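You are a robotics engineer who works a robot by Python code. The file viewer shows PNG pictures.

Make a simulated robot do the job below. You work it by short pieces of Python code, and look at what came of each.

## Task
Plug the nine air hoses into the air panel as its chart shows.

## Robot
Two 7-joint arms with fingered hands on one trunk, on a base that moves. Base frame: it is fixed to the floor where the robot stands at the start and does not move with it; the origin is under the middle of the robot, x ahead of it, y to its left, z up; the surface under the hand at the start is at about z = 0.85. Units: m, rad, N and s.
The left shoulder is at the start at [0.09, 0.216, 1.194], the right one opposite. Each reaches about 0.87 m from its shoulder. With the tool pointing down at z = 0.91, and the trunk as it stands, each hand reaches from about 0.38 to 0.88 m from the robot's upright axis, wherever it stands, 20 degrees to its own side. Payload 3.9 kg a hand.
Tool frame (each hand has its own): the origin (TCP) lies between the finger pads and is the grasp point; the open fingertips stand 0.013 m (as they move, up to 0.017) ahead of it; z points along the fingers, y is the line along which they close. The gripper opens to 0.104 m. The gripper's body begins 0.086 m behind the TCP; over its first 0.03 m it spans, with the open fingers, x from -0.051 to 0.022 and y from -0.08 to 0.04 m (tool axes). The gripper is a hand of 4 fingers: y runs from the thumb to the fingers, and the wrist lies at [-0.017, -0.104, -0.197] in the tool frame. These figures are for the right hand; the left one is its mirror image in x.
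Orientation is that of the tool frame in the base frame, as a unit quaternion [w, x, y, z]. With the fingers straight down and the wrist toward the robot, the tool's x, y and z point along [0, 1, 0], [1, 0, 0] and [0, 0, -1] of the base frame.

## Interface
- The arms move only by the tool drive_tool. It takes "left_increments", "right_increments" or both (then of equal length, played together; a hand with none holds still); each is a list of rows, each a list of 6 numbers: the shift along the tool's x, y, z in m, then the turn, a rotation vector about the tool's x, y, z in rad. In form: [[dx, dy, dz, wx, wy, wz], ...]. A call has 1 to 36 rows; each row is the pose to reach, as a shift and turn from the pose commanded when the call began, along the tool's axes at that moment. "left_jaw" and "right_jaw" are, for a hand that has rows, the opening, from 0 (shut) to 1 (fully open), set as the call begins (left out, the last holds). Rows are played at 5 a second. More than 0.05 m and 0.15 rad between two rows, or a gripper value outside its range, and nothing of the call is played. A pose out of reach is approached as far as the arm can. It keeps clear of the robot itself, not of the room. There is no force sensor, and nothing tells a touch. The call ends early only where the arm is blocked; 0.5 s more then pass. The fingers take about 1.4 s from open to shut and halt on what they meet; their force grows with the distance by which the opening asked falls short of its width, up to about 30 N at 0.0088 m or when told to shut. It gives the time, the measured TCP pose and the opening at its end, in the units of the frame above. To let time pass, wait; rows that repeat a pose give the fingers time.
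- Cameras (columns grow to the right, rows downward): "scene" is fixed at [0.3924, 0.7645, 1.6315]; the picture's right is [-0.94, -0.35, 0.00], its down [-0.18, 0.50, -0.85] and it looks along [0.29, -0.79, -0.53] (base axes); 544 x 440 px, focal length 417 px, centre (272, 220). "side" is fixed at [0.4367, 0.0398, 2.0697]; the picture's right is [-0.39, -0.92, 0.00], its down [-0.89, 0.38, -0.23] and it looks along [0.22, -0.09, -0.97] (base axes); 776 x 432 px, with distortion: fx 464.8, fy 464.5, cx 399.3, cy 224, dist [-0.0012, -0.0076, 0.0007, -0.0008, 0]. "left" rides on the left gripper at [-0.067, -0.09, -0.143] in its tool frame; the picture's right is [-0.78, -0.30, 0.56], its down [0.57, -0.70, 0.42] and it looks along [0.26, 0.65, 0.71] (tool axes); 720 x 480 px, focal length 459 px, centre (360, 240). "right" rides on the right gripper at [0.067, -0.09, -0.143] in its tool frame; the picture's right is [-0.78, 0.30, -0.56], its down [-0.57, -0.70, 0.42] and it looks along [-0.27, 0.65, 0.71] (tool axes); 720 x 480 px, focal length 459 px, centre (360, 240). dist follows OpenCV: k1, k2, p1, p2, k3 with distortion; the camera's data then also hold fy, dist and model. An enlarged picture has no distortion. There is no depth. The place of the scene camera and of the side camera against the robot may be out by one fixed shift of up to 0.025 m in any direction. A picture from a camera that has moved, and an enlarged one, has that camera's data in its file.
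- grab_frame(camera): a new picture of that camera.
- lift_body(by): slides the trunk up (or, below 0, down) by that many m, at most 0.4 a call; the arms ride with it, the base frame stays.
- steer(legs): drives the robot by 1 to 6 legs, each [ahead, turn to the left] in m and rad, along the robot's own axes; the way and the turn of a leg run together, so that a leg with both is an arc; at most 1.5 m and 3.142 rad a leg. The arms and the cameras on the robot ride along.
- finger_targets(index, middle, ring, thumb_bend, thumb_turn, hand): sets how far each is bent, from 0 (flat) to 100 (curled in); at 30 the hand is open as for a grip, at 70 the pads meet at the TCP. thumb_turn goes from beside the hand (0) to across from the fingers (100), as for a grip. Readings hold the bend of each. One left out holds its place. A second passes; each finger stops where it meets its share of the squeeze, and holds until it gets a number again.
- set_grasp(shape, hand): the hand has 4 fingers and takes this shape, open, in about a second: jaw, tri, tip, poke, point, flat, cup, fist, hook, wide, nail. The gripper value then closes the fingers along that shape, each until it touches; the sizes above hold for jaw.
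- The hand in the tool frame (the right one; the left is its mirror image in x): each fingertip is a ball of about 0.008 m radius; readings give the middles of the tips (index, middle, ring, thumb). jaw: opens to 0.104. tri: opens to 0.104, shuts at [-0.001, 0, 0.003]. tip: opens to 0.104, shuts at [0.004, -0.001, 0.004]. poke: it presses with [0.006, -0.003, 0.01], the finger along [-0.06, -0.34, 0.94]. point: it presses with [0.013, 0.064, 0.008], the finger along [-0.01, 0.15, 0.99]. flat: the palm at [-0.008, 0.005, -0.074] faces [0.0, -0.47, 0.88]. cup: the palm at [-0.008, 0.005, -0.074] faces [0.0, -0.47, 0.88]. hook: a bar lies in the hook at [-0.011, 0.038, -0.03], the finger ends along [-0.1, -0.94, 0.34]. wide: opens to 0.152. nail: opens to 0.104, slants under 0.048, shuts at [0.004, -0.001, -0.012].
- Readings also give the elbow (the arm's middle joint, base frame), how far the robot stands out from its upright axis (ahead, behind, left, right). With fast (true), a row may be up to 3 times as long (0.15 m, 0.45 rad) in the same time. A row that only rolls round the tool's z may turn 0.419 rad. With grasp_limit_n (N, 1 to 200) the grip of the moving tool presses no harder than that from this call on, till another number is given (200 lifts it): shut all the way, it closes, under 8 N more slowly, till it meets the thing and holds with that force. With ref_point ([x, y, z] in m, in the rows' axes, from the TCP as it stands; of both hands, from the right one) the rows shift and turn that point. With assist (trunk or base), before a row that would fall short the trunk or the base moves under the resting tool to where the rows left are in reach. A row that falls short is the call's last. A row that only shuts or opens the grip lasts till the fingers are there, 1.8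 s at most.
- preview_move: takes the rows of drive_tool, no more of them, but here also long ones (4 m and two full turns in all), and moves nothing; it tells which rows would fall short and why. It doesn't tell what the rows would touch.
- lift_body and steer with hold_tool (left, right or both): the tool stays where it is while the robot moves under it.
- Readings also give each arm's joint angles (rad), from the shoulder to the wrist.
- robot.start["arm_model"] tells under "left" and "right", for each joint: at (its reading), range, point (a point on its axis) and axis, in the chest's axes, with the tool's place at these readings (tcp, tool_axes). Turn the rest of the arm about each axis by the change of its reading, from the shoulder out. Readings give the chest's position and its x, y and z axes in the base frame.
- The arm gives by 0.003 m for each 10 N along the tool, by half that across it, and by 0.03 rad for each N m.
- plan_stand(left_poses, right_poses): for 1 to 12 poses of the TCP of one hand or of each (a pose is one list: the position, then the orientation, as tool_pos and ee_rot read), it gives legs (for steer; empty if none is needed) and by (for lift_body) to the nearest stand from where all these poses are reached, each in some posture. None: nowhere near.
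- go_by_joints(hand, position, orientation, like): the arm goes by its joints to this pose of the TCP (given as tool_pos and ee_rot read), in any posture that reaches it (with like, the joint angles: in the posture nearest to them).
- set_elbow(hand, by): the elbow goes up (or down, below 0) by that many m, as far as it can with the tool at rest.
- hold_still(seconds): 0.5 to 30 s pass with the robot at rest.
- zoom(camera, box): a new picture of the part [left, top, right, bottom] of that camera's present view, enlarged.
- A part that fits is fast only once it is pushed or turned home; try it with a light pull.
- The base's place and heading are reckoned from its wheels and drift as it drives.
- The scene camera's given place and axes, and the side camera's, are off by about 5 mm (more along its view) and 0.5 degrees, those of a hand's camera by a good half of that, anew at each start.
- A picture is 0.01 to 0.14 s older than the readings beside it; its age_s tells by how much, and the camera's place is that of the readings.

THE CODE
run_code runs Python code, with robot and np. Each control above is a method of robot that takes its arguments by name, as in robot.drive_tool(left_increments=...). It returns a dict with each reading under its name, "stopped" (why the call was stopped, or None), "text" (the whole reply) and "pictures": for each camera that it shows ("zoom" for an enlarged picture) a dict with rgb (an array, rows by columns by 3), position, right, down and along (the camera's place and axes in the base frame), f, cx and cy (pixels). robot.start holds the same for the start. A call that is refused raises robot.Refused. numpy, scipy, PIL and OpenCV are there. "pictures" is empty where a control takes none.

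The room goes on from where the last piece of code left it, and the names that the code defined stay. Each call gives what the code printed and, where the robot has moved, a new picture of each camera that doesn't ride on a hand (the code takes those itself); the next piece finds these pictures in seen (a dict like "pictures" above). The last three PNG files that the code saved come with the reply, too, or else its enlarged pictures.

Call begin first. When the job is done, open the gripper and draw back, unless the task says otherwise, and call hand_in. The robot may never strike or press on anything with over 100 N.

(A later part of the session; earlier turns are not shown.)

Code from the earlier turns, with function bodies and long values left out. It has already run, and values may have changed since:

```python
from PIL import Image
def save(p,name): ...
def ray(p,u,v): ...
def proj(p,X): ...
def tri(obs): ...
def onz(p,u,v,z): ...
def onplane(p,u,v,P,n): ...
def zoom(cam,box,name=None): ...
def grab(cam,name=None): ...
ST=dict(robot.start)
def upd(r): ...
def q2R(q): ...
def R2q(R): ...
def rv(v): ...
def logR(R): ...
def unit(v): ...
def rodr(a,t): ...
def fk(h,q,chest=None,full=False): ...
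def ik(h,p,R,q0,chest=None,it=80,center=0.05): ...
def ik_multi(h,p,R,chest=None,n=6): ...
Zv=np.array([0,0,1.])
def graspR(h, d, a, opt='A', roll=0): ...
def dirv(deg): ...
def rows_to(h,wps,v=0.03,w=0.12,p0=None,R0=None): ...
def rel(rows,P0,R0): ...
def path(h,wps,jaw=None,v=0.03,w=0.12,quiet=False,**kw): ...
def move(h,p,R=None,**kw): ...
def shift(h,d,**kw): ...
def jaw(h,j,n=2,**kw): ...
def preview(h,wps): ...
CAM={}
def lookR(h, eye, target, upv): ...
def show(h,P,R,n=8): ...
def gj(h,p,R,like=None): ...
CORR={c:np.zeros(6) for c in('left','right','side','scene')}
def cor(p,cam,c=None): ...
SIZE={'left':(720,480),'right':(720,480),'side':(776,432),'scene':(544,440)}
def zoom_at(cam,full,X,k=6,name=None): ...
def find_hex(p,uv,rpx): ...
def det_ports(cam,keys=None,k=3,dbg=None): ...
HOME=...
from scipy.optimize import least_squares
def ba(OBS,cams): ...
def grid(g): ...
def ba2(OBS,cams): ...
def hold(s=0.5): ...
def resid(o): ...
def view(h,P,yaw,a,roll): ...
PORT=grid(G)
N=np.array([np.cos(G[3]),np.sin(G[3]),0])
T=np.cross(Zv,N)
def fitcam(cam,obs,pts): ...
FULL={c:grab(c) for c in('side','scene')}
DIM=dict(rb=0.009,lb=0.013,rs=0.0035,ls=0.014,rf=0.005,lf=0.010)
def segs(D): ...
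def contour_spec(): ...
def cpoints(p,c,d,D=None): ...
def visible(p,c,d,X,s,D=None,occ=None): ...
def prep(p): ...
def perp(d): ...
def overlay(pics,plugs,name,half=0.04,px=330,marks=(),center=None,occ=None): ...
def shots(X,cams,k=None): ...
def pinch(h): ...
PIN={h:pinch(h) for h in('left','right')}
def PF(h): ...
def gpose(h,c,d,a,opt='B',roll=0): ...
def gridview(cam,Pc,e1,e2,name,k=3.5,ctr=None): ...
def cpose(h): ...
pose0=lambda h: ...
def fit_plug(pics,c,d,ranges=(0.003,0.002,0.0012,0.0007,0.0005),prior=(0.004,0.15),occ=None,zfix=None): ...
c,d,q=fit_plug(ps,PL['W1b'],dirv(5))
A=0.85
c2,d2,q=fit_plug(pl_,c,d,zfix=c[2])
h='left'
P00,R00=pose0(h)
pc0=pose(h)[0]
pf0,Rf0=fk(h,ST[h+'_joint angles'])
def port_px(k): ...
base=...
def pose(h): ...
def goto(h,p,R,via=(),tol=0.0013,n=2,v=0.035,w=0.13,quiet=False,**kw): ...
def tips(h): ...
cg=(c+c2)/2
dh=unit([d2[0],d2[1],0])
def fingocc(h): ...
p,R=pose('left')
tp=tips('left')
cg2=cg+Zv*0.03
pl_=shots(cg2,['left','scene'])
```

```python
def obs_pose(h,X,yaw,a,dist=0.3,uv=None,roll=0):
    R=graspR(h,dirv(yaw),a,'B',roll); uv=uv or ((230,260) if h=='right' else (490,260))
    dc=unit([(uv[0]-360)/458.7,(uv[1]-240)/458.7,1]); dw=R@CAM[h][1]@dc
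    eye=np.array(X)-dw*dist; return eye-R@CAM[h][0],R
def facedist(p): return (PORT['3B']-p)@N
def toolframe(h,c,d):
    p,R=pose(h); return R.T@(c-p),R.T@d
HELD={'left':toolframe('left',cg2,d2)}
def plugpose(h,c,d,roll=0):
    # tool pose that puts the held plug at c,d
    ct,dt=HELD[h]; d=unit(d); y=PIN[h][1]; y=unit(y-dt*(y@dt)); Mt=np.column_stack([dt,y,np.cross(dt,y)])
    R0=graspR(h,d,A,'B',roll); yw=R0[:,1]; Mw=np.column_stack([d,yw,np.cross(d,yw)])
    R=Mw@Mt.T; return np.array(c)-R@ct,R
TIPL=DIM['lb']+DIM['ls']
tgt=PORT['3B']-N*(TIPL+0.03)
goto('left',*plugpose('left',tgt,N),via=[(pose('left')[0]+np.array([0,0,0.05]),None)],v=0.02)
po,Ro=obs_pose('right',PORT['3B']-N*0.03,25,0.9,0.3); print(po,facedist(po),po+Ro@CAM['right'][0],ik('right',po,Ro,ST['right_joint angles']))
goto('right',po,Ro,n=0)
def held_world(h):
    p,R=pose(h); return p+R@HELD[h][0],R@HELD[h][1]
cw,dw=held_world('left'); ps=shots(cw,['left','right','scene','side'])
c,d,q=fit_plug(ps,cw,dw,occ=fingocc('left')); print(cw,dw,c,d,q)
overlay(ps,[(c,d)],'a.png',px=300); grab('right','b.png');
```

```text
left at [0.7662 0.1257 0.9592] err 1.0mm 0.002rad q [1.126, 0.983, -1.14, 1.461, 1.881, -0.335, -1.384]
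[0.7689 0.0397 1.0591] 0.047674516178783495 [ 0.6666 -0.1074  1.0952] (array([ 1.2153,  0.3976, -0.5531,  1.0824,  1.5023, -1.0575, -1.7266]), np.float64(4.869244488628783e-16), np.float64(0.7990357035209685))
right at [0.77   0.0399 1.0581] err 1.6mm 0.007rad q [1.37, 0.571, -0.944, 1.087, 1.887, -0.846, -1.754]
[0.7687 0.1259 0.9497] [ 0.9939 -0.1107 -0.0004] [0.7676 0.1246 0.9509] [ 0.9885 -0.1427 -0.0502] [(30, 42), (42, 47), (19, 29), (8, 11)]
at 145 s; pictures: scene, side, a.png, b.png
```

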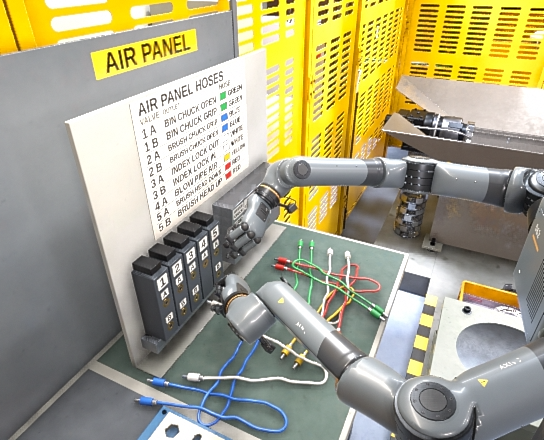

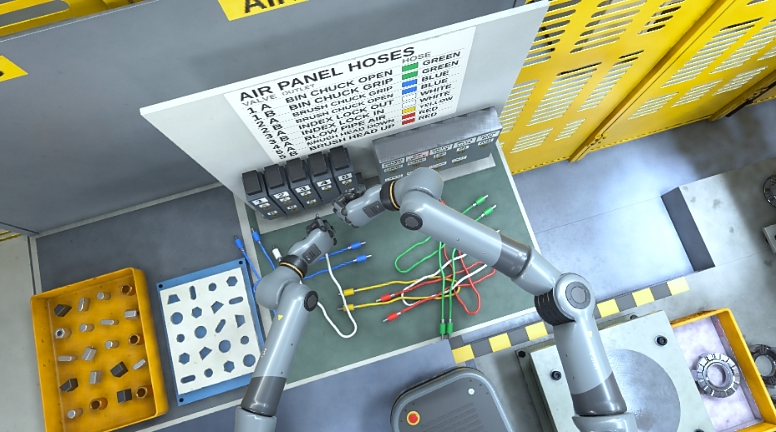

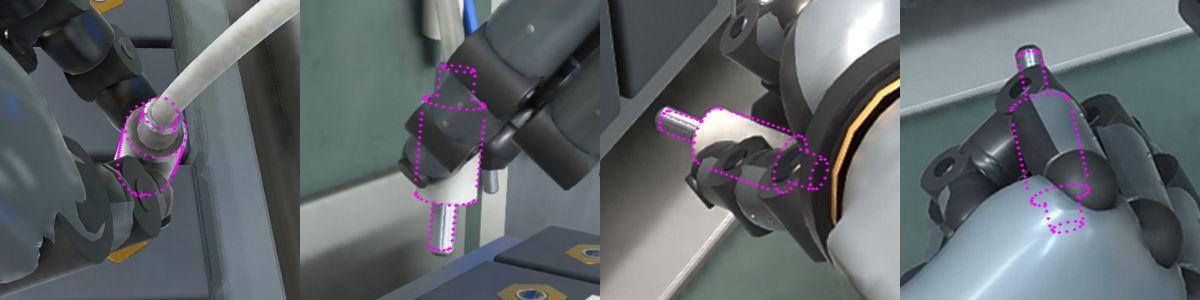

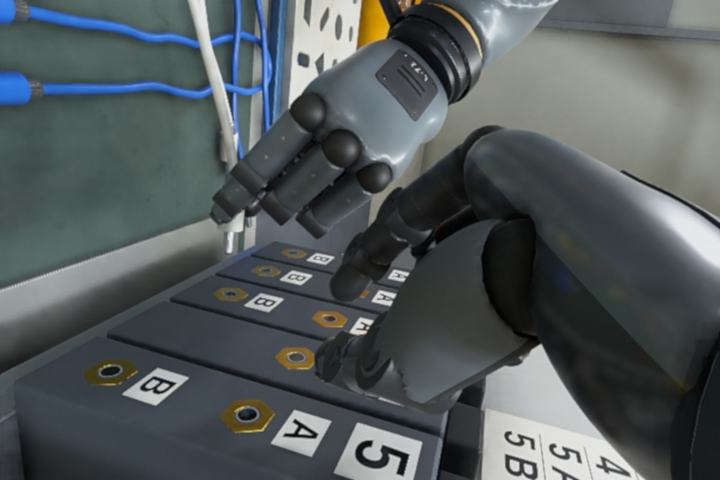

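```python
def register(cam,near,n=5,k=3):
    # per-pose correction of a hand camera from the ports that it sees
    full=cor(grab(cam),cam); W,H=SIZE[cam]
    ks=[kk for kk in sorted(PORT,key=lambda kk:np.linalg.norm(PORT[kk]-near)) if kk not in DONE and (PORT[kk]-full['position'])@full['along']>0.05 and 15<proj(full,PORT[kk])[0]<W-15 and 15<proj(full,PORT[kk])[1]<H-15][:n]
    o=det_ports(cam,ks,k=k) if ks else []
    if not o: return CORR[cam].copy(),0
    r=resid(o); o=[x for x,e in zip(o,r) if np.linalg.norm(e)<4]
    if not o: return CORR[cam].copy(),0
    def res(x):
        cc=CORR[cam]+x; r=[]
        for _,kk,p,u,v,_ in o: r+=list((proj(cor(p,cam,cc),PORT[kk])-[u,v])*np.linalg.norm(PORT[kk]-p['position'])/p['f']/0.00025)
        return np.r_[r,x[:3]/0.001,x[3:]/0.003]
    s=least_squares(res,np.zeros(6),loss='soft_l1',x_scale=0.001); return CORR[cam]+s.x,len(o)
DONE=set()
def shots(X,cams,k=None,reg=False):
    out=[]
    for cam in cams:
        full=FULL[cam] if cam in FULL else grab(cam)
        kk=6 if cam in FULL else float(np.clip(np.linalg.norm(X-full['position'])/0.2*2.0,1.5,6))
        z=zoom_at(cam,full,X,k or kk)
        if z is None: continue
        cc,n=register(cam,X) if reg and cam not in FULL else (None,0)
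        z=cor(z,cam,cc); z['cam']=cam; z['nreg']=n; out.append(z)
    return out
def pcoord(v): return np.array([v@N,v@T,v[2]])
def measure(h,key,cams,name=None,guess=None,rg=(0.003,0.002,0.0012,0.0007,0.0005)):
    cw,dw=guess or held_world(h); ps=shots(cw+dw*0.008,cams,reg=True)
    c,d,q=fit_plug(ps,cw,dw,ranges=rg,occ=fingocc(h))
    tip=pcoord(c+d*TIPL-PORT[key])*1000
    print(key,'tip(in,left,up) mm',np.round(tip,1),'ang(left,up) deg',np.round(np.degrees(pcoord(d)[1:]),1),'vs model',np.round(pcoord(c-cw)*1000,1),q,[p['nreg'] for p in ps],'w',ST[h+'_gripper_width'])
    if name: overlay(ps,[(c,d)],name,px=280,marks=[PORT[key]],center=c+d*0.01,half=0.035,occ=fingocc(h))
    return c,d
def relmove(h,dp,dR=None,about=None,n=1,settle=1,**kw):
    p,R=pose(h); rows=[]
    dR=np.zeros(3) if dR is None else np.array(dR); about=p if about is None else about
    for i in range(1,n+1):
        Q=rv(dR*i/n); rows.append((about+Q@(p-about)+np.array(dp)*i/n,Q@R))
    r=upd(robot.drive_tool(**{h+'_increments':rel(rows+[rows[-1]]*settle,p,R)},**kw))
    if r['stopped']: print('STOPPED',r['stopped'],r['text'][:300])
    return r
po,Ro=obs_pose('right',PORT['3B']-N*0.02,20,0.9,0.36); print(facedist(po)); goto('right',po,Ro,n=0)
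jaw('left',0.0,4,grasp_limit_n=200); print(ST['left_fingertips'])
CAMS=['left','right','scene','side']
c,d=measure('left','3B',CAMS); HELD['left']=toolframe('left',c,d)
goto('left',*plugpose('left',PORT['3B']-N*(TIPL+0.006),N),v=0.01,n=0)
c,d=measure('left','3B',CAMS,'a.png')
```

```text
0.06975496729679212
right at [ 0.7423 -0.0023  1.0879] err 0.4mm 0.002rad q [1.307, 0.792, -0.963, 1.41, 1.799, -0.764, -1.517]
[[-0.0076, 0.0092, 0.004], [0.011, -0.0021, -0.0578], [0.0306, -0.0048, -0.0653], [-0.0017, -0.015, 0.0029]]
3B tip(in,left,up) mm [-31.2  -0.4  -4.8] ang(left,up) deg [ 0.4 -3.3] vs model [-1.3 -1.2 -1.3] [(34, 45), (29, 43), (16, 27), (6, 11)] [0, 4, 0, 0] w 0.0074
left at [0.7894 0.1243 0.9609] err 1.6mm 0.004rad q [1.065, 0.874, -1.016, 1.321, 1.934, -0.386, -1.587]
3B tip(in,left,up) mm [-6.7 -0.   0.5] ang(left,up) deg [-2.   1.8] vs model [ 0.7  0.1 -0.5] [(38, 48), (42, 45), (20, 33), (7, 13)] [1, 4, 0, 0] w 0.0074
at 149 s; pictures: scene, side, a.png
```

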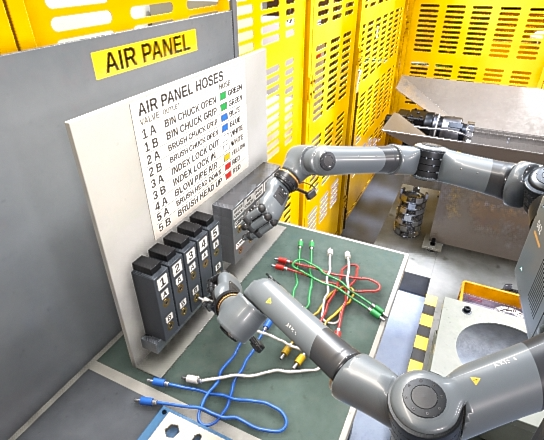

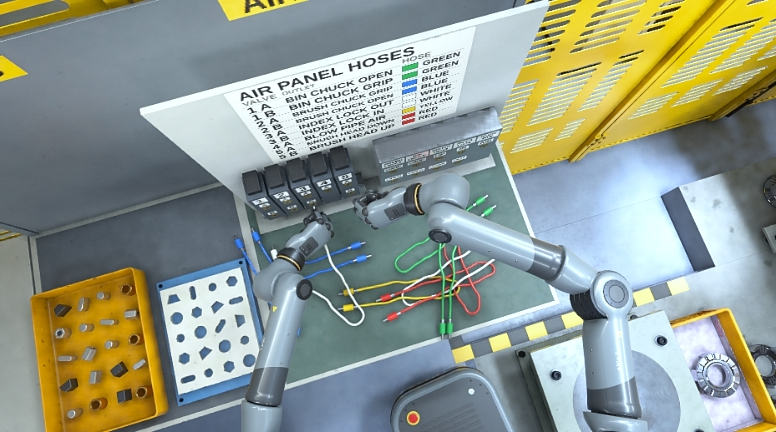

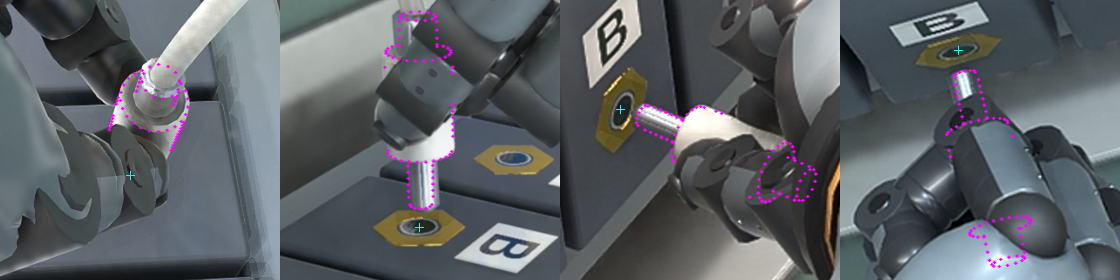

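```python
relmove('left',N*0.006-Zv*0.0007,n=3)
c,d=measure('left','3B',CAMS,'a.png')
relmove('left',N*0.005,n=3)
c,d=measure('left','3B',CAMS,'b.png')
```

```text
3B tip(in,left,up) mm [ 0.5  0.6 -0.1] ang(left,up) deg [-0.7 -0.4] vs model [ 0.9 -0.   0.3] [(44, 51), (20, 31), (17, 28), (12, 17)] [1, 2, 0, 0] w 0.0072
3B tip(in,left,up) mm [ 3.8 -0.3  2.5] ang(left,up) deg [1.8 1.9] vs model [-0.1  0.  -0.1] [(19, 22), (15, 16), (20, 27), (3, 10)] [1, 2, 0, 0] w 0.0068
at 155 s; pictures: scene, side, a.png, b.png
```

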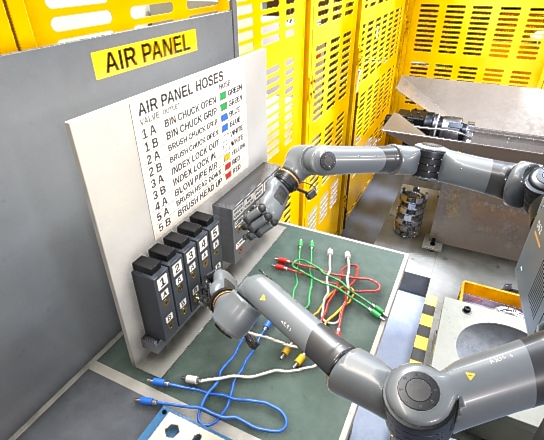

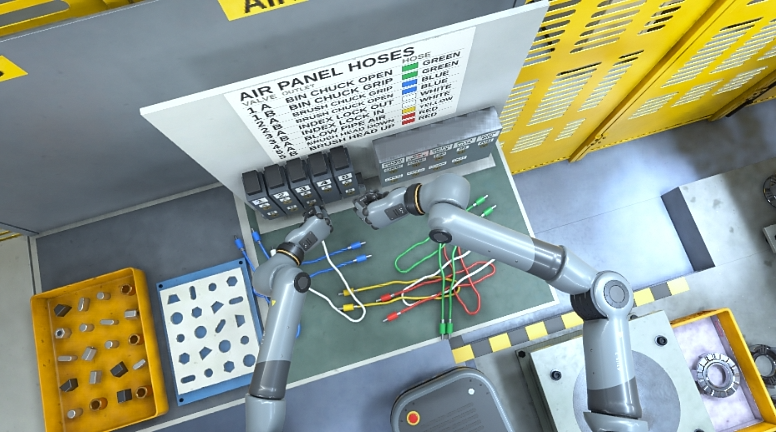

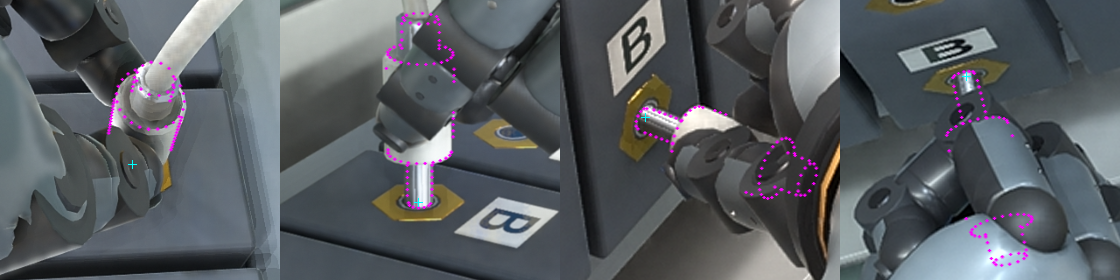

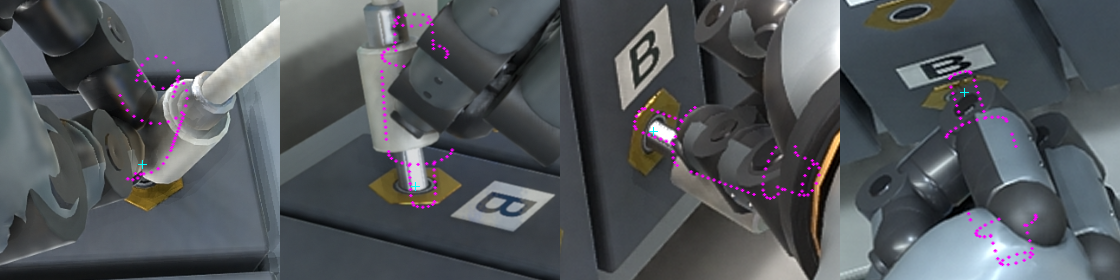

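```python
print(ST['left_fingertips'],ST['left_bend'])
dg=unit(N+Zv*0.2); cgs=PORT['3B']-dg*(TIPL-0.004)
c,d=measure('left','3B',CAMS,'a.png',guess=(cgs,dg))
tp=tips('left'); print([np.round(pcoord(t-PORT['3B'])*1000,1) for t in tp])
ps=shots(PORT['3B']-N*0.015,['left','right']); overlay(ps,[],'b.png',center=PORT['3B']-N*0.018,px=480,half=0.03,marks=[tp[0],tp[3]])
```

```text
[[-0.007, 0.0019, 0.0008], [0.011, -0.0021, -0.0578], [0.0293, -0.0034, -0.0638], [0.0019, -0.0037, 0.0006]] [72.0, 100.0, 100.0, 68.0, 100.0]
3B tip(in,left,up) mm [ 3.3  1.1 -0.5] ang(left,up) deg [-1.7 11.1] vs model [-0.7  2.  -1.2] [(36, 51), (41, 51), (17, 25), (6, 13)] [1, 2, 0, 0] w 0.0068
[array([-28.7,  -4.1,   5.2]), array([-64.9,   6.9,  53.6]), array([-58.8,  12.9,  71. ]), array([-24.1,   3.5,  10.9])]
at 155 s; pictures: a.png, b.png
```

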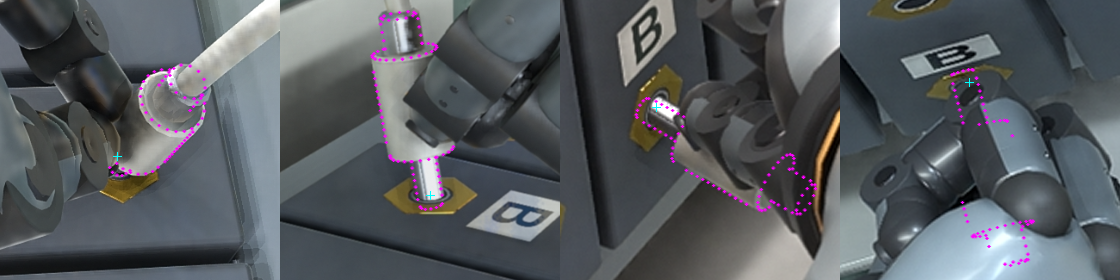

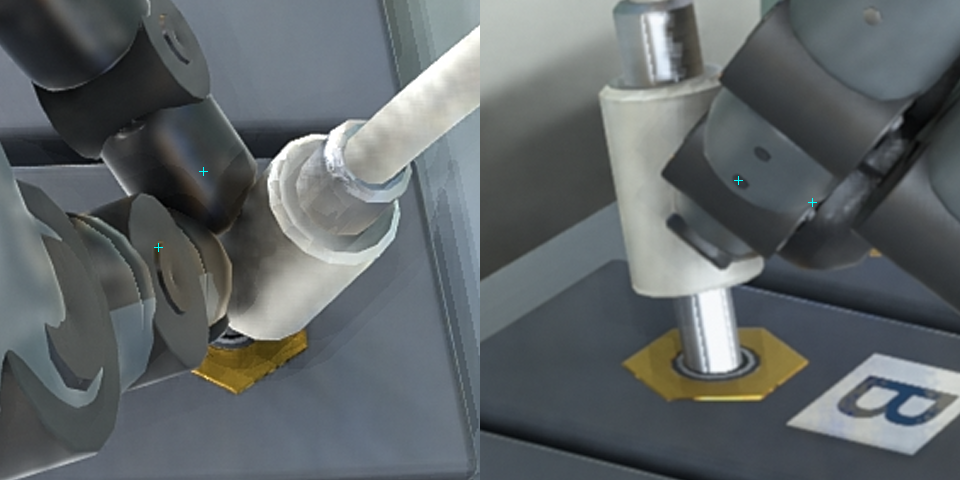

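```python
jaw('left',0.28,4,grasp_limit_n=8); print(ST['left_fingertips'],ST['left_bend'])
c,d=measure('left','3B',CAMS,'a.png',guess=(c,d))
```

```text
[[-0.0091, 0.0228, 0.0042], [0.0109, -0.0036, -0.0462], [0.0304, -0.0074, -0.0533], [-0.0001, -0.0242, 0.0024]] [59.0, 93.0, 95.0, 57.0, 100.0]
3B tip(in,left,up) mm [2.3 1.1 1. ] ang(left,up) deg [-0.3 11.2] vs model [-0.9 -0.7  1.5] [(52, 65), (29, 37), (33, 39), (11, 15)] [1, 2, 0, 0] w 0.0312
at 156 s; pictures: scene, side, a.png
```

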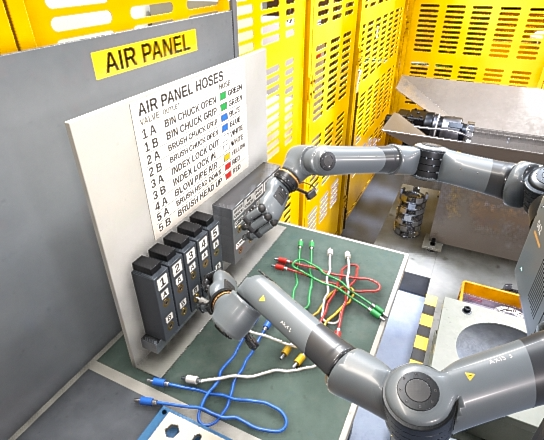

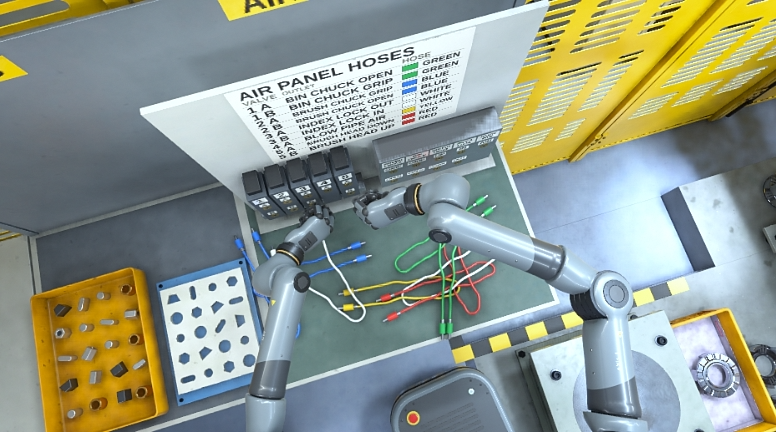

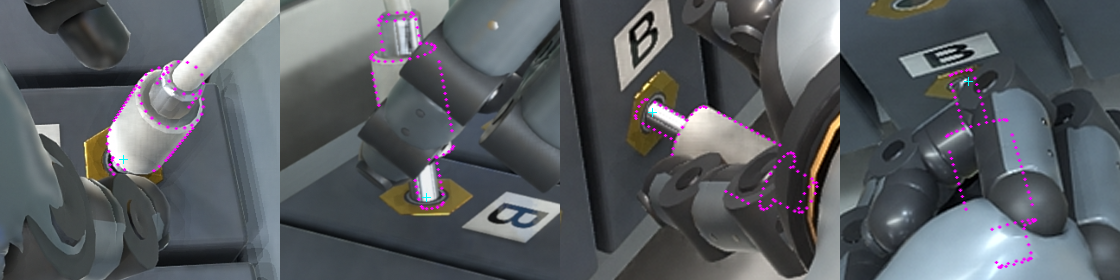

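```python
for h,s in(('left',-1),('right',1)): PIN[h]=(np.array([s*0.004,-0.001,0.003]),unit([s*0.27,0.96,0.05]))
upv=unit(Zv-d*d[2])
goto('left',*gpose('left',c-d*0.003-upv*0.002,d,A),v=0.005,w=0.05)
c,d=measure('left','3B',CAMS,'a.png',guess=(c,d))
def tiprel(h,c,d):
    up=unit(Zv-d*d[2]); lf=np.cross(up,d); tp=tips(h); print('index',np.round(np.array([d,lf,up])@(tp[0]-c)*1000,1),'thumb',np.round(np.array([d,lf,up])@(tp[3]-c)*1000,1),'middle',np.round(np.array([d,lf,up])@(tp[1]-c)*1000,1))
tiprel('left',c,d)
```

```text
left at [0.7972 0.1236 0.9505] err 1.2mm 0.006rad q [0.935, 0.799, -0.855, 1.29, 1.97, -0.347, -1.834]
3B tip(in,left,up) mm [2.6 1.3 0.8] ang(left,up) deg [ 0.3 10.7] vs model [ 0.2 -0.   0. ] [(57, 65), (22, 30), (52, 61), (16, 25)] [0, 2, 0, 0] w 0.0312
index [ -3.3 -24.2  -0. ] thumb [-5.2 23.6 -3.5] middle [-32.3   9.3  40.9]
at 157 s; pictures: scene, side, a.png
```

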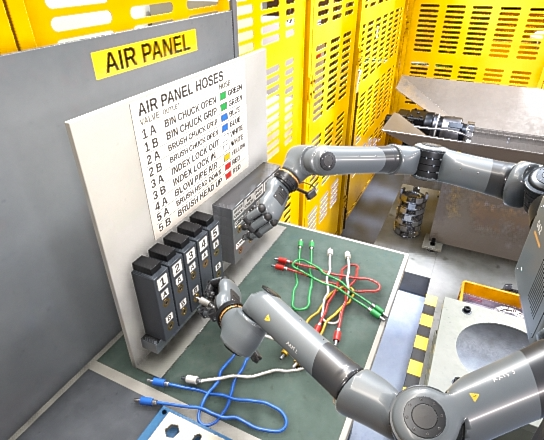

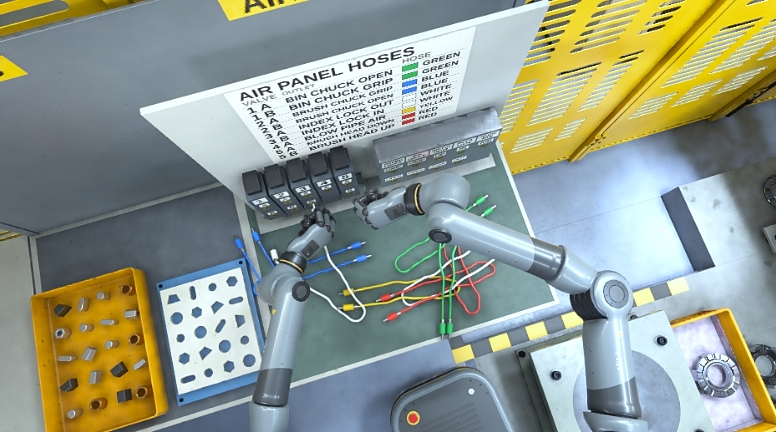

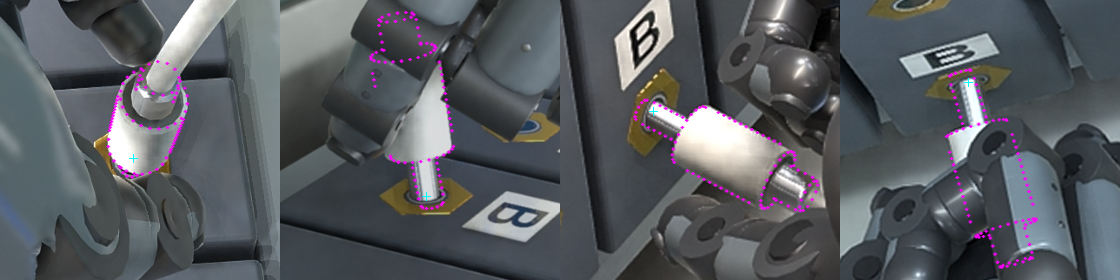

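```python
jaw('left',0.0,6,grasp_limit_n=10); print(ST['left_fingertips'],ST['left_bend'])
c,d=measure('left','3B',CAMS,'a.png',guess=(c,d)); tiprel('left',c,d)
HELD['left']=toolframe('left',c,d)
relmove('left',[0,0,0],np.cross(d,N),about=PORT['3B']+N*0.001,n=4)
c,d=measure('left','3B',CAMS,'b.png'); tiprel('left',c,d)
```

```text
[[-0.0078, 0.0097, 0.0037], [0.0114, -0.003, -0.0553], [0.0301, -0.0059, -0.0635], [0.0002, -0.0147, 0.0023]] [68.0, 99.0, 100.0, 64.0, 100.0]
3B tip(in,left,up) mm [2.2 1.3 1.1] ang(left,up) deg [-2.   9.8] vs model [-0.4  1.1  0.7] [(19, 26), (21, 29), (37, 48), (11, 20)] [0, 2, 0, 0] w 0.0115
index [ -3.8 -12.8  -2.7] thumb [-4.  12.9 -1.6] middle [-39.5   6.   46.1]
3B tip(in,left,up) mm [2.5 0.8 0.5] ang(left,up) deg [-1.9 -1.5] vs model [ 0.4 -0.6 -0.1] [(33, 46), (30, 37), (37, 43), (13, 25)] [1, 2, 0, 0] w 0.0112
index [ -3.8 -12.3  -2.6] thumb [-4.5 13.8 -1.2] middle [-42.2   5.   46.2]
at 161 s; pictures: scene, side, a.png, b.png
```

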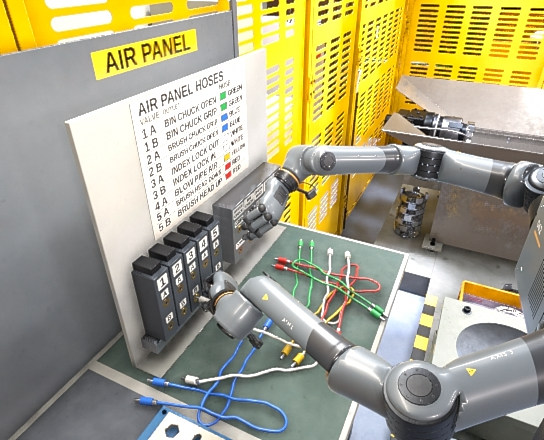

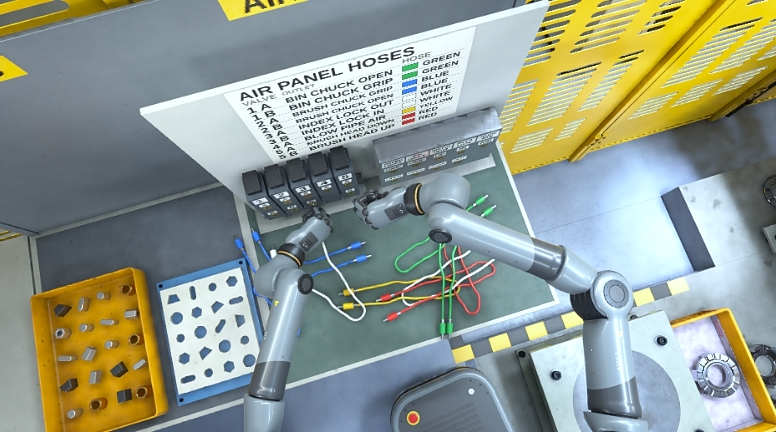

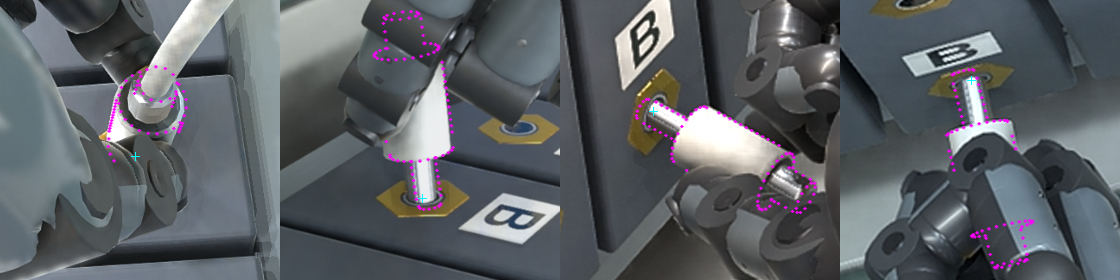

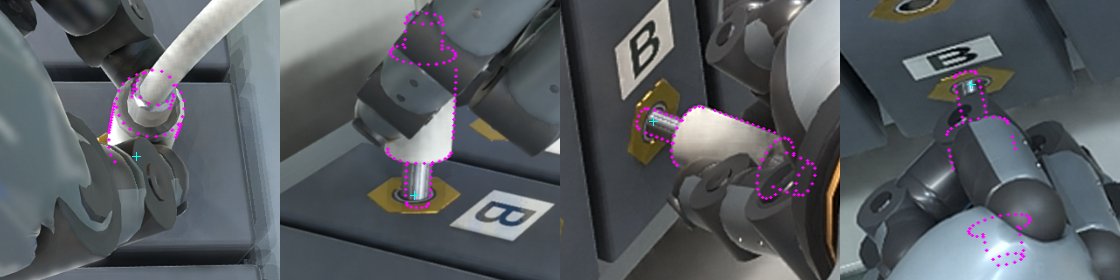

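```python
def lat(c,d,key):
    # where the plug axis crosses the port mouth
    t=((PORT[key]-c)@N)/(d@N); return c+d*t-PORT[key]
relmove('left',-lat(c,d,'3B'),np.cross(d,N)*0.6,about=PORT['3B'],n=2)
c,d=measure('left','3B',CAMS); tiprel('left',c,d)
for i in range(2):
    relmove('left',N*0.0025,n=2)
    c,d=measure('left','3B',CAMS,'ab'[i]+'.png'); tiprel('left',c,d)
```

```text
3B tip(in,left,up) mm [2.5 0.9 0.3] ang(left,up) deg [-0.2  1.4] vs model [ 0.2 -0.7  0. ] [(38, 47), (30, 32), (42, 46), (6, 11)] [1, 2, 0, 0] w 0.0116
index [ -3.8 -12.2  -2.6] thumb [-4.2 14.  -1.3] middle [-40.5   5.5  47.3]
3B tip(in,left,up) mm [3.2 0.6 0. ] ang(left,up) deg [-0.1  1.1] vs model [-1.2 -0.9 -0.2] [(33, 38), (33, 35), (37, 49), (15, 22)] [1, 2, 0, 0] w 0.0117
index [ -2.4 -12.   -2.4] thumb [-3.6 13.3 -0.9] middle [-39.3   5.7  47.4]
3B tip(in,left,up) mm [ 6.3  0.1 -0.4] ang(left,up) deg [0.1 1.1] vs model [-0.4 -1.   0.1] [(29, 41), (29, 34), (34, 46), (11, 16)] [1, 2, 0, 0] w 0.0116
index [ -3.2 -11.9  -2.7] thumb [-4.5 14.1 -2.4] middle [-40.1   5.8  47.1]
at 164 s; pictures: scene, side, a.png, b.png
```

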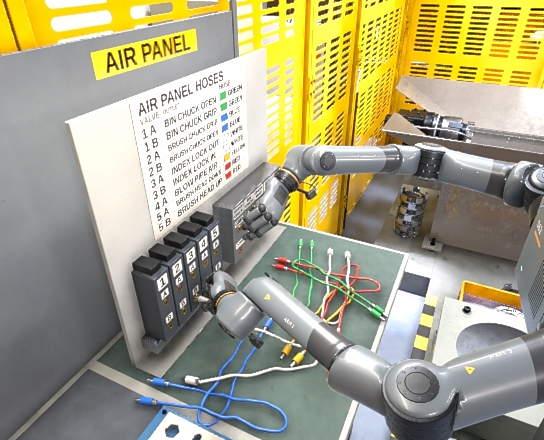

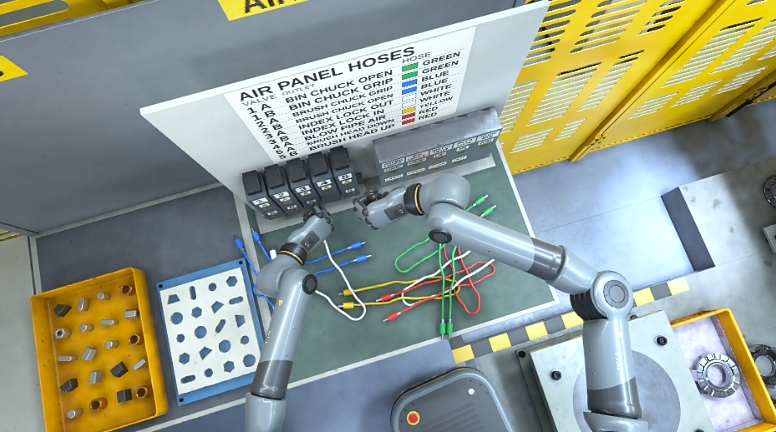

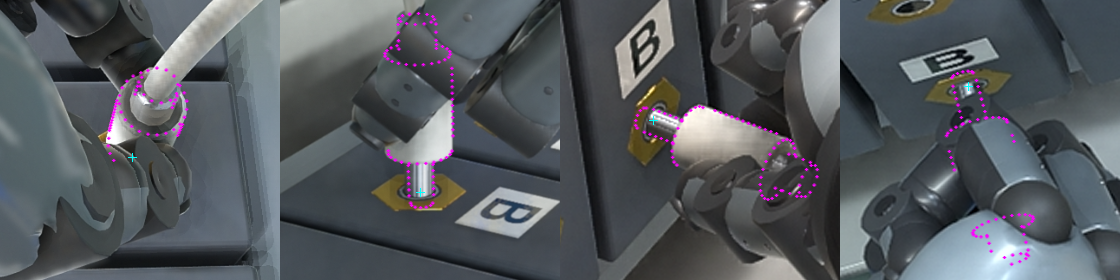

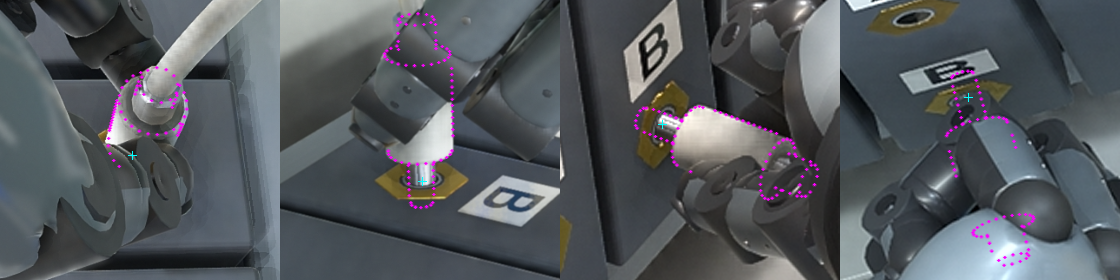

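```python
for i in range(4):
    relmove('left',N*0.0025,n=2)
    c,d=measure('left','3B',CAMS,'aabb'[i]+'.png'); tiprel('left',c,d)
    if np.linalg.norm(c-held_world('left')[0])>0.003: break
```

```text
3B tip(in,left,up) mm [ 7.5  0.2 -0.2] ang(left,up) deg [1.  2.1] vs model [-0.8 -0.7 -0.7] [(32, 49), (29, 34), (31, 44), (8, 17)] [1, 2, 0, 0] w 0.0116
index [ -3.  -12.1  -1.9] thumb [-3.9 15.5 -2.2] middle [-38.7   6.2  48.6]
3B tip(in,left,up) mm [ 8.4 -0.5 -0.8] ang(left,up) deg [-1.   0.3] vs model [-1.2 -0.3 -0. ] [(31, 44), (27, 33), (33, 39), (8, 14)] [1, 2, 0, 0] w 0.0117
index [ -2.1 -12.6  -2.7] thumb [-4.5 13.7 -2.1] middle [-39.9   4.4  46.7]
3B tip(in,left,up) mm [ 9.4  0.1 -0.6] ang(left,up) deg [0.2 0.1] vs model [-1.4 -0.8 -0.9] [(34, 44), (24, 31), (21, 38), (6, 12)] [1, 2, 0, 0] w 0.0117
index [ -2.3 -12.1  -1.8] thumb [-3.8 14.5 -2. ] middle [-39.8   5.8  47.5]
3B tip(in,left,up) mm [10.1  0.3  0.2] ang(left,up) deg [0.7 2.4] vs model [-0.7 -0.2  0.2] [(38, 41), (24, 30), (27, 38), (2, 11)] [1, 2, 0, 0] w 0.0122
index [ -3.2 -12.7  -2.8] thumb [-4.4 13.9 -3. ] middle [-38.4   5.7  48. ]
at 168 s; pictures: scene, side, a.png, b.png
```

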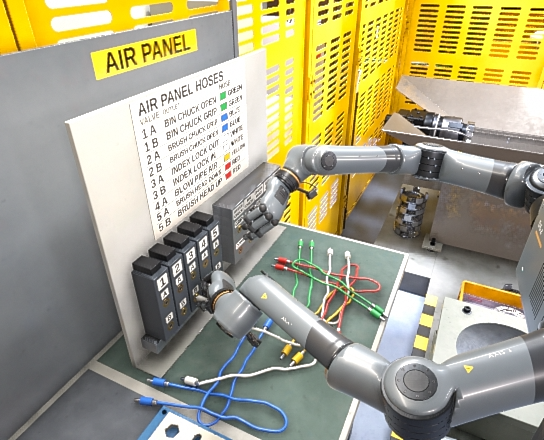

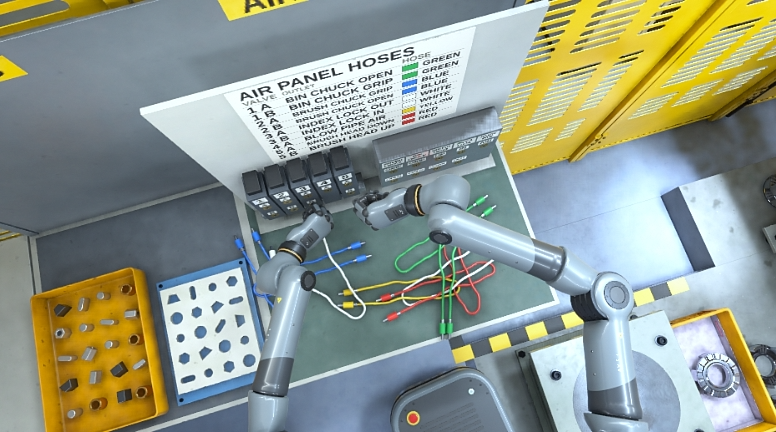

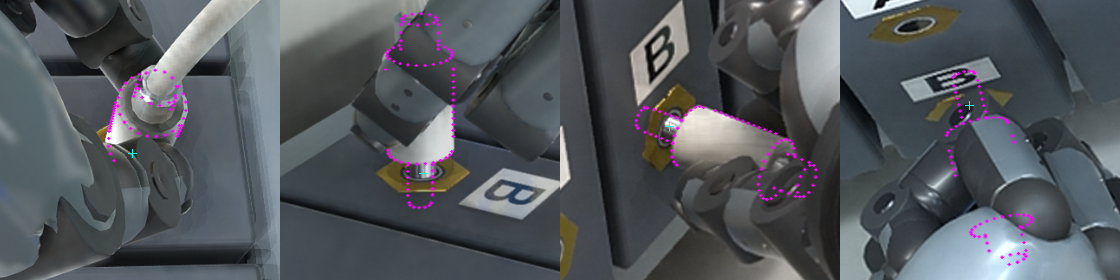

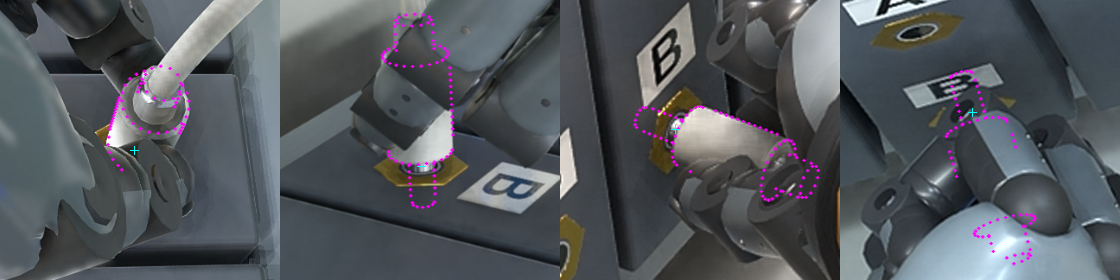

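```python
print(ST['chest position'],ST['robot x, y, heading'],ST['left_ee_rot'],ST['left_joint angles'])
for i in range(3):
    relmove('left',N*0.002,n=2)
    c,d=measure('left','3B',CAMS,'abb'[i]+'.png'); tiprel('left',c,d); print(ST['chest position'],ST['left_ee_rot'],ST['left_joint angles'])
    if np.linalg.norm(c-held_world('left')[0])>0.003 or (c+d*TIPL-PORT['3B'])@N>0.0135: break
```

```text
[-0.0024, 0.0009, 1.1802] [0.0007, 0.0012, 0.003] [0.095, 0.898, 0.082, 0.421] [1.11, 0.803, -1.056, 1.211, 1.918, -0.361, -1.531]
3B tip(in,left,up) mm [13.8  0.5  0.5] ang(left,up) deg [1.3 2.3] vs model [-0.7  0.1 -0.2] [(32, 46), (27, 34), (36, 39), (2, 2)] [1, 2, 0, 0] w 0.0121
index [ -3.3 -12.9  -2.3] thumb [-3.1 13.8 -2.4] middle [-38.5   5.8  48.3]
[-0.002, 0.0008, 1.1802] [0.095, 0.898, 0.082, 0.422] [1.11, 0.791, -1.042, 1.19, 1.923, -0.374, -1.55]
at 169 s; pictures: scene, side, a.png
```

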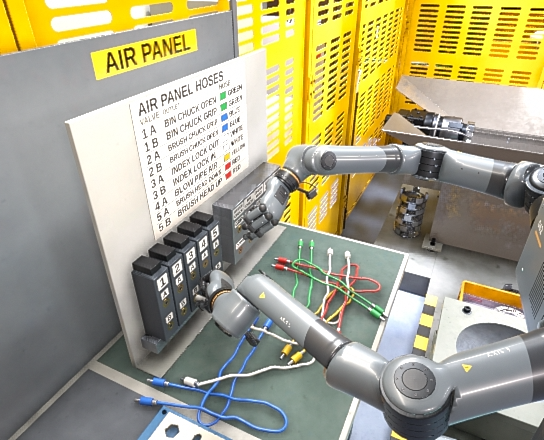

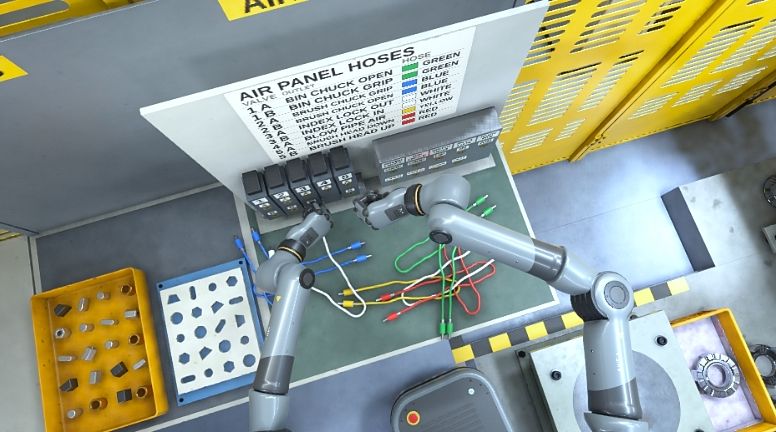

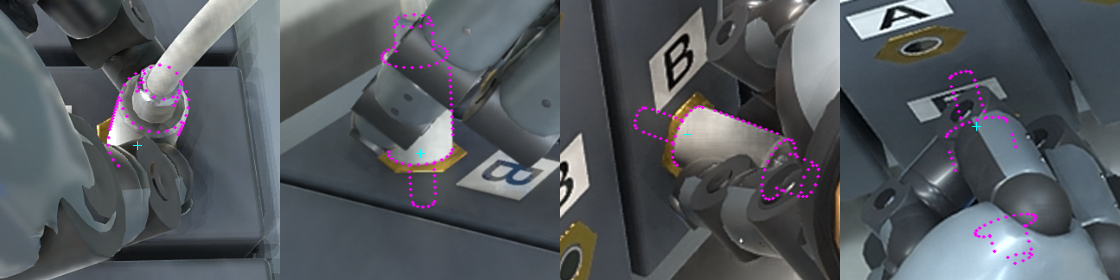

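```python
for i,s in enumerate([0.002,0.002,-0.006,-0.003,-0.002,-0.002]):
    relmove('left',N*s,n=2)
    c,d=measure('left','3B',CAMS,'aabbbb'[i]+'.png'); print('   step',s,ST['chest position'],np.round(pcoord(pose('left')[0]-PORT['3B'])*1000,1))
    if i>1 and (c+d*TIPL-PORT['3B'])@N<0.0125: break
```

```text
3B tip(in,left,up) mm [16.5 -0.7  0. ] ang(left,up) deg [-1.5  0.4] vs model [-0.1 -0.8 -0.8] [(41, 47), (26, 32), (16, 29), (9, 11)] [1, 2, 0, 0] w 0.0112
   step 0.002 [-0.0029, -0.0008, 1.1804] [-14.4  -0.5   3.7]
3B tip(in,left,up) mm [16.7 -0.4 -0.3] ang(left,up) deg [-1.2 -0.4] vs model [-0.3 -0.6 -0.9] [(33, 40), (24, 28), (23, 28), (6, 13)] [1, 2, 0, 0] w 0.0112
   step 0.002 [-0.0031, -0.0007, 1.1804] [-14.   -0.5   3.8]
3B tip(in,left,up) mm [16.2  0.1 -0.1] ang(left,up) deg [-0.1 -0.1] vs model [-0.5 -0.6 -0.4] [(38, 47), (20, 27), (24, 35), (7, 10)] [1, 2, 0, 0] w 0.0109
   step -0.006 [-0.0014, 0.0002, 1.1802] [-14.3  -0.5   3.4]
3B tip(in,left,up) mm [14.3 -1.3  0.5] ang(left,up) deg [-2.8  1.2] vs model [-0.8 -1.2  0.3] [(39, 46), (31, 36), (28, 39), (13, 17)] [1, 2, 0, 0] w 0.0108
   step -0.003 [0.0001, -0.0008, 1.1798] [-15.9   0.    2.6]
3B tip(in,left,up) mm [14.3 -0.8  0.6] ang(left,up) deg [-1.9  2.1] vs model [ 0.9 -0.5  0.7] [(43, 50), (27, 30), (21, 39), (6, 14)] [1, 2, 0, 0] w 0.0104
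   step -0.002 [0.0005, -0.0008, 1.1792] [-17.6  -0.7   1.9]
3B tip(in,left,up) mm [14.2  0.6  0.5] ang(left,up) deg [1.2 1.9] vs model [ 0.3 -0.2  0.1] [(36, 43), (26, 33), (24, 35), (7, 12)] [1, 2, 0, 0] w 0.01
   step -0.002 [0.0009, -0.0008, 1.1792] [-17.   -1.1   2.5]
at 174 s; pictures: scene, side, a.png, b.png
```

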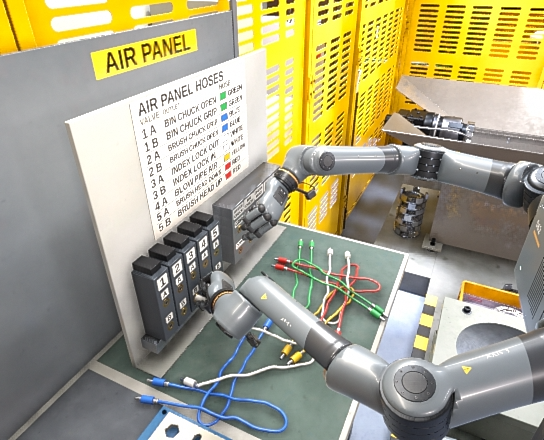

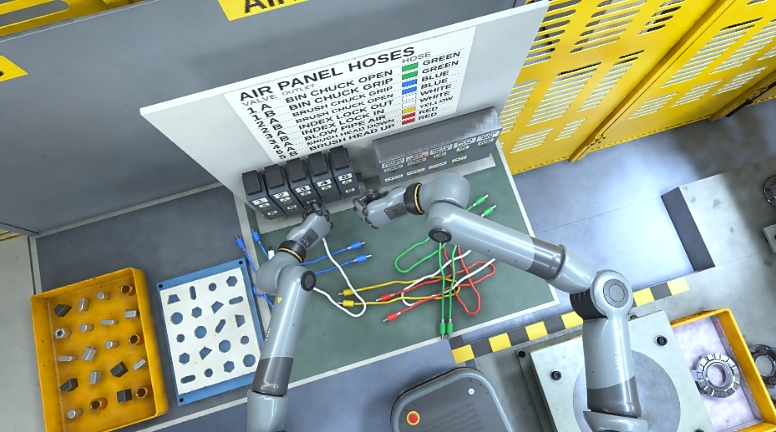

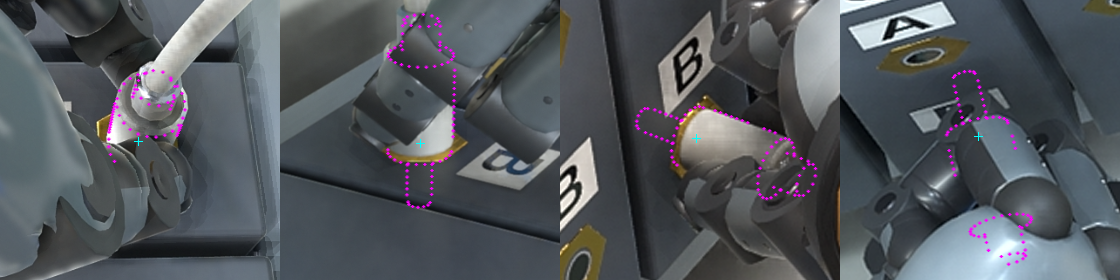

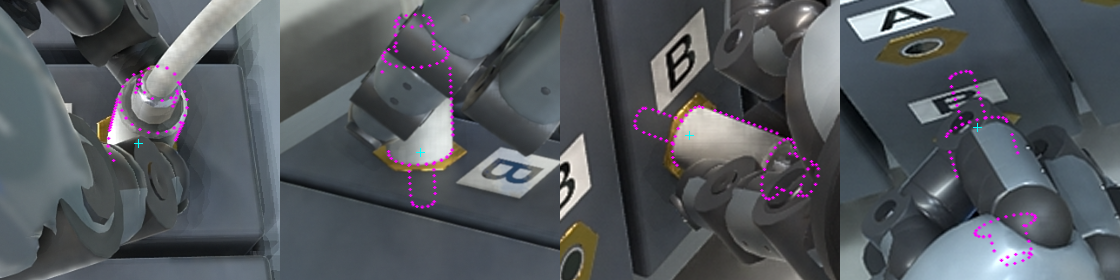

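```python
relmove('left',N*0.0035,n=2)
def release(h,key):
    jaw(h,0.27,4)
    relmove(h,-N*0.02+Zv*0.018,n=3,settle=0); relmove(h,-N*0.05+Zv*0.04,n=3)
    DONE.add(key)
def seated(key,cams,name=None):
    cw=PORT[key]-N*(TIPL-0.0143); ps=shots(cw,cams,reg=True); c,d,q=fit_plug(ps,cw,N)
    print(key,'seated? tip',np.round(pcoord(c+d*TIPL-PORT[key])*1000,1),'ang',np.round(np.degrees(pcoord(d)[1:]),1),q)
    if name: overlay(ps,[(c,d)],name,px=260,half=0.035)
    return c,d
goto('right',np.array([0.62,-0.15,1.15]),pose('right')[1],n=0)
release('left','3B')
goto('left',np.array([0.6,0.3,1.15]),graspR('left',N,A,'B'),n=0)
goto('right',*HOME['right'],n=0)
goto('left',np.array([0.45,0.45,1.1]),graspR('left',N,A,'B'),n=0)
seated('3B',['scene','side'],'a.png')
def overview(name='b.png',box=(200,150,540,380)):
    global OV
    OV=cor(zoom('side',box,name),'side')
overview()
```

```text
right at [ 0.6187 -0.1492  1.1509] err 1.8mm 0.000rad q [1.051, 1.419, -0.679, 1.953, 2.11, -0.827, -1.541]
left at [0.5966 0.2985 1.1489] err 3.8mm 0.008rad q [1.171, 1.833, -0.939, 1.934, 2.471, -0.773, -1.747]
right at [ 0.5007 -0.3816  1.2005] err 1.9mm 0.003rad q [1.108, 2.292, -0.864, 2.065, 2.728, -0.831, -1.737]
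left at [0.452  0.4503 1.103 ] err 3.6mm 0.005rad q [1.379, 2.307, -1.438, 1.925, 2.882, -1.07, -2.363]
3B seated? tip [14.2  0.5  1.1] ang [1.  3.9] [(47, 61), (42, 62)]
at 187 s; pictures: scene, side, a.png, b.png
```

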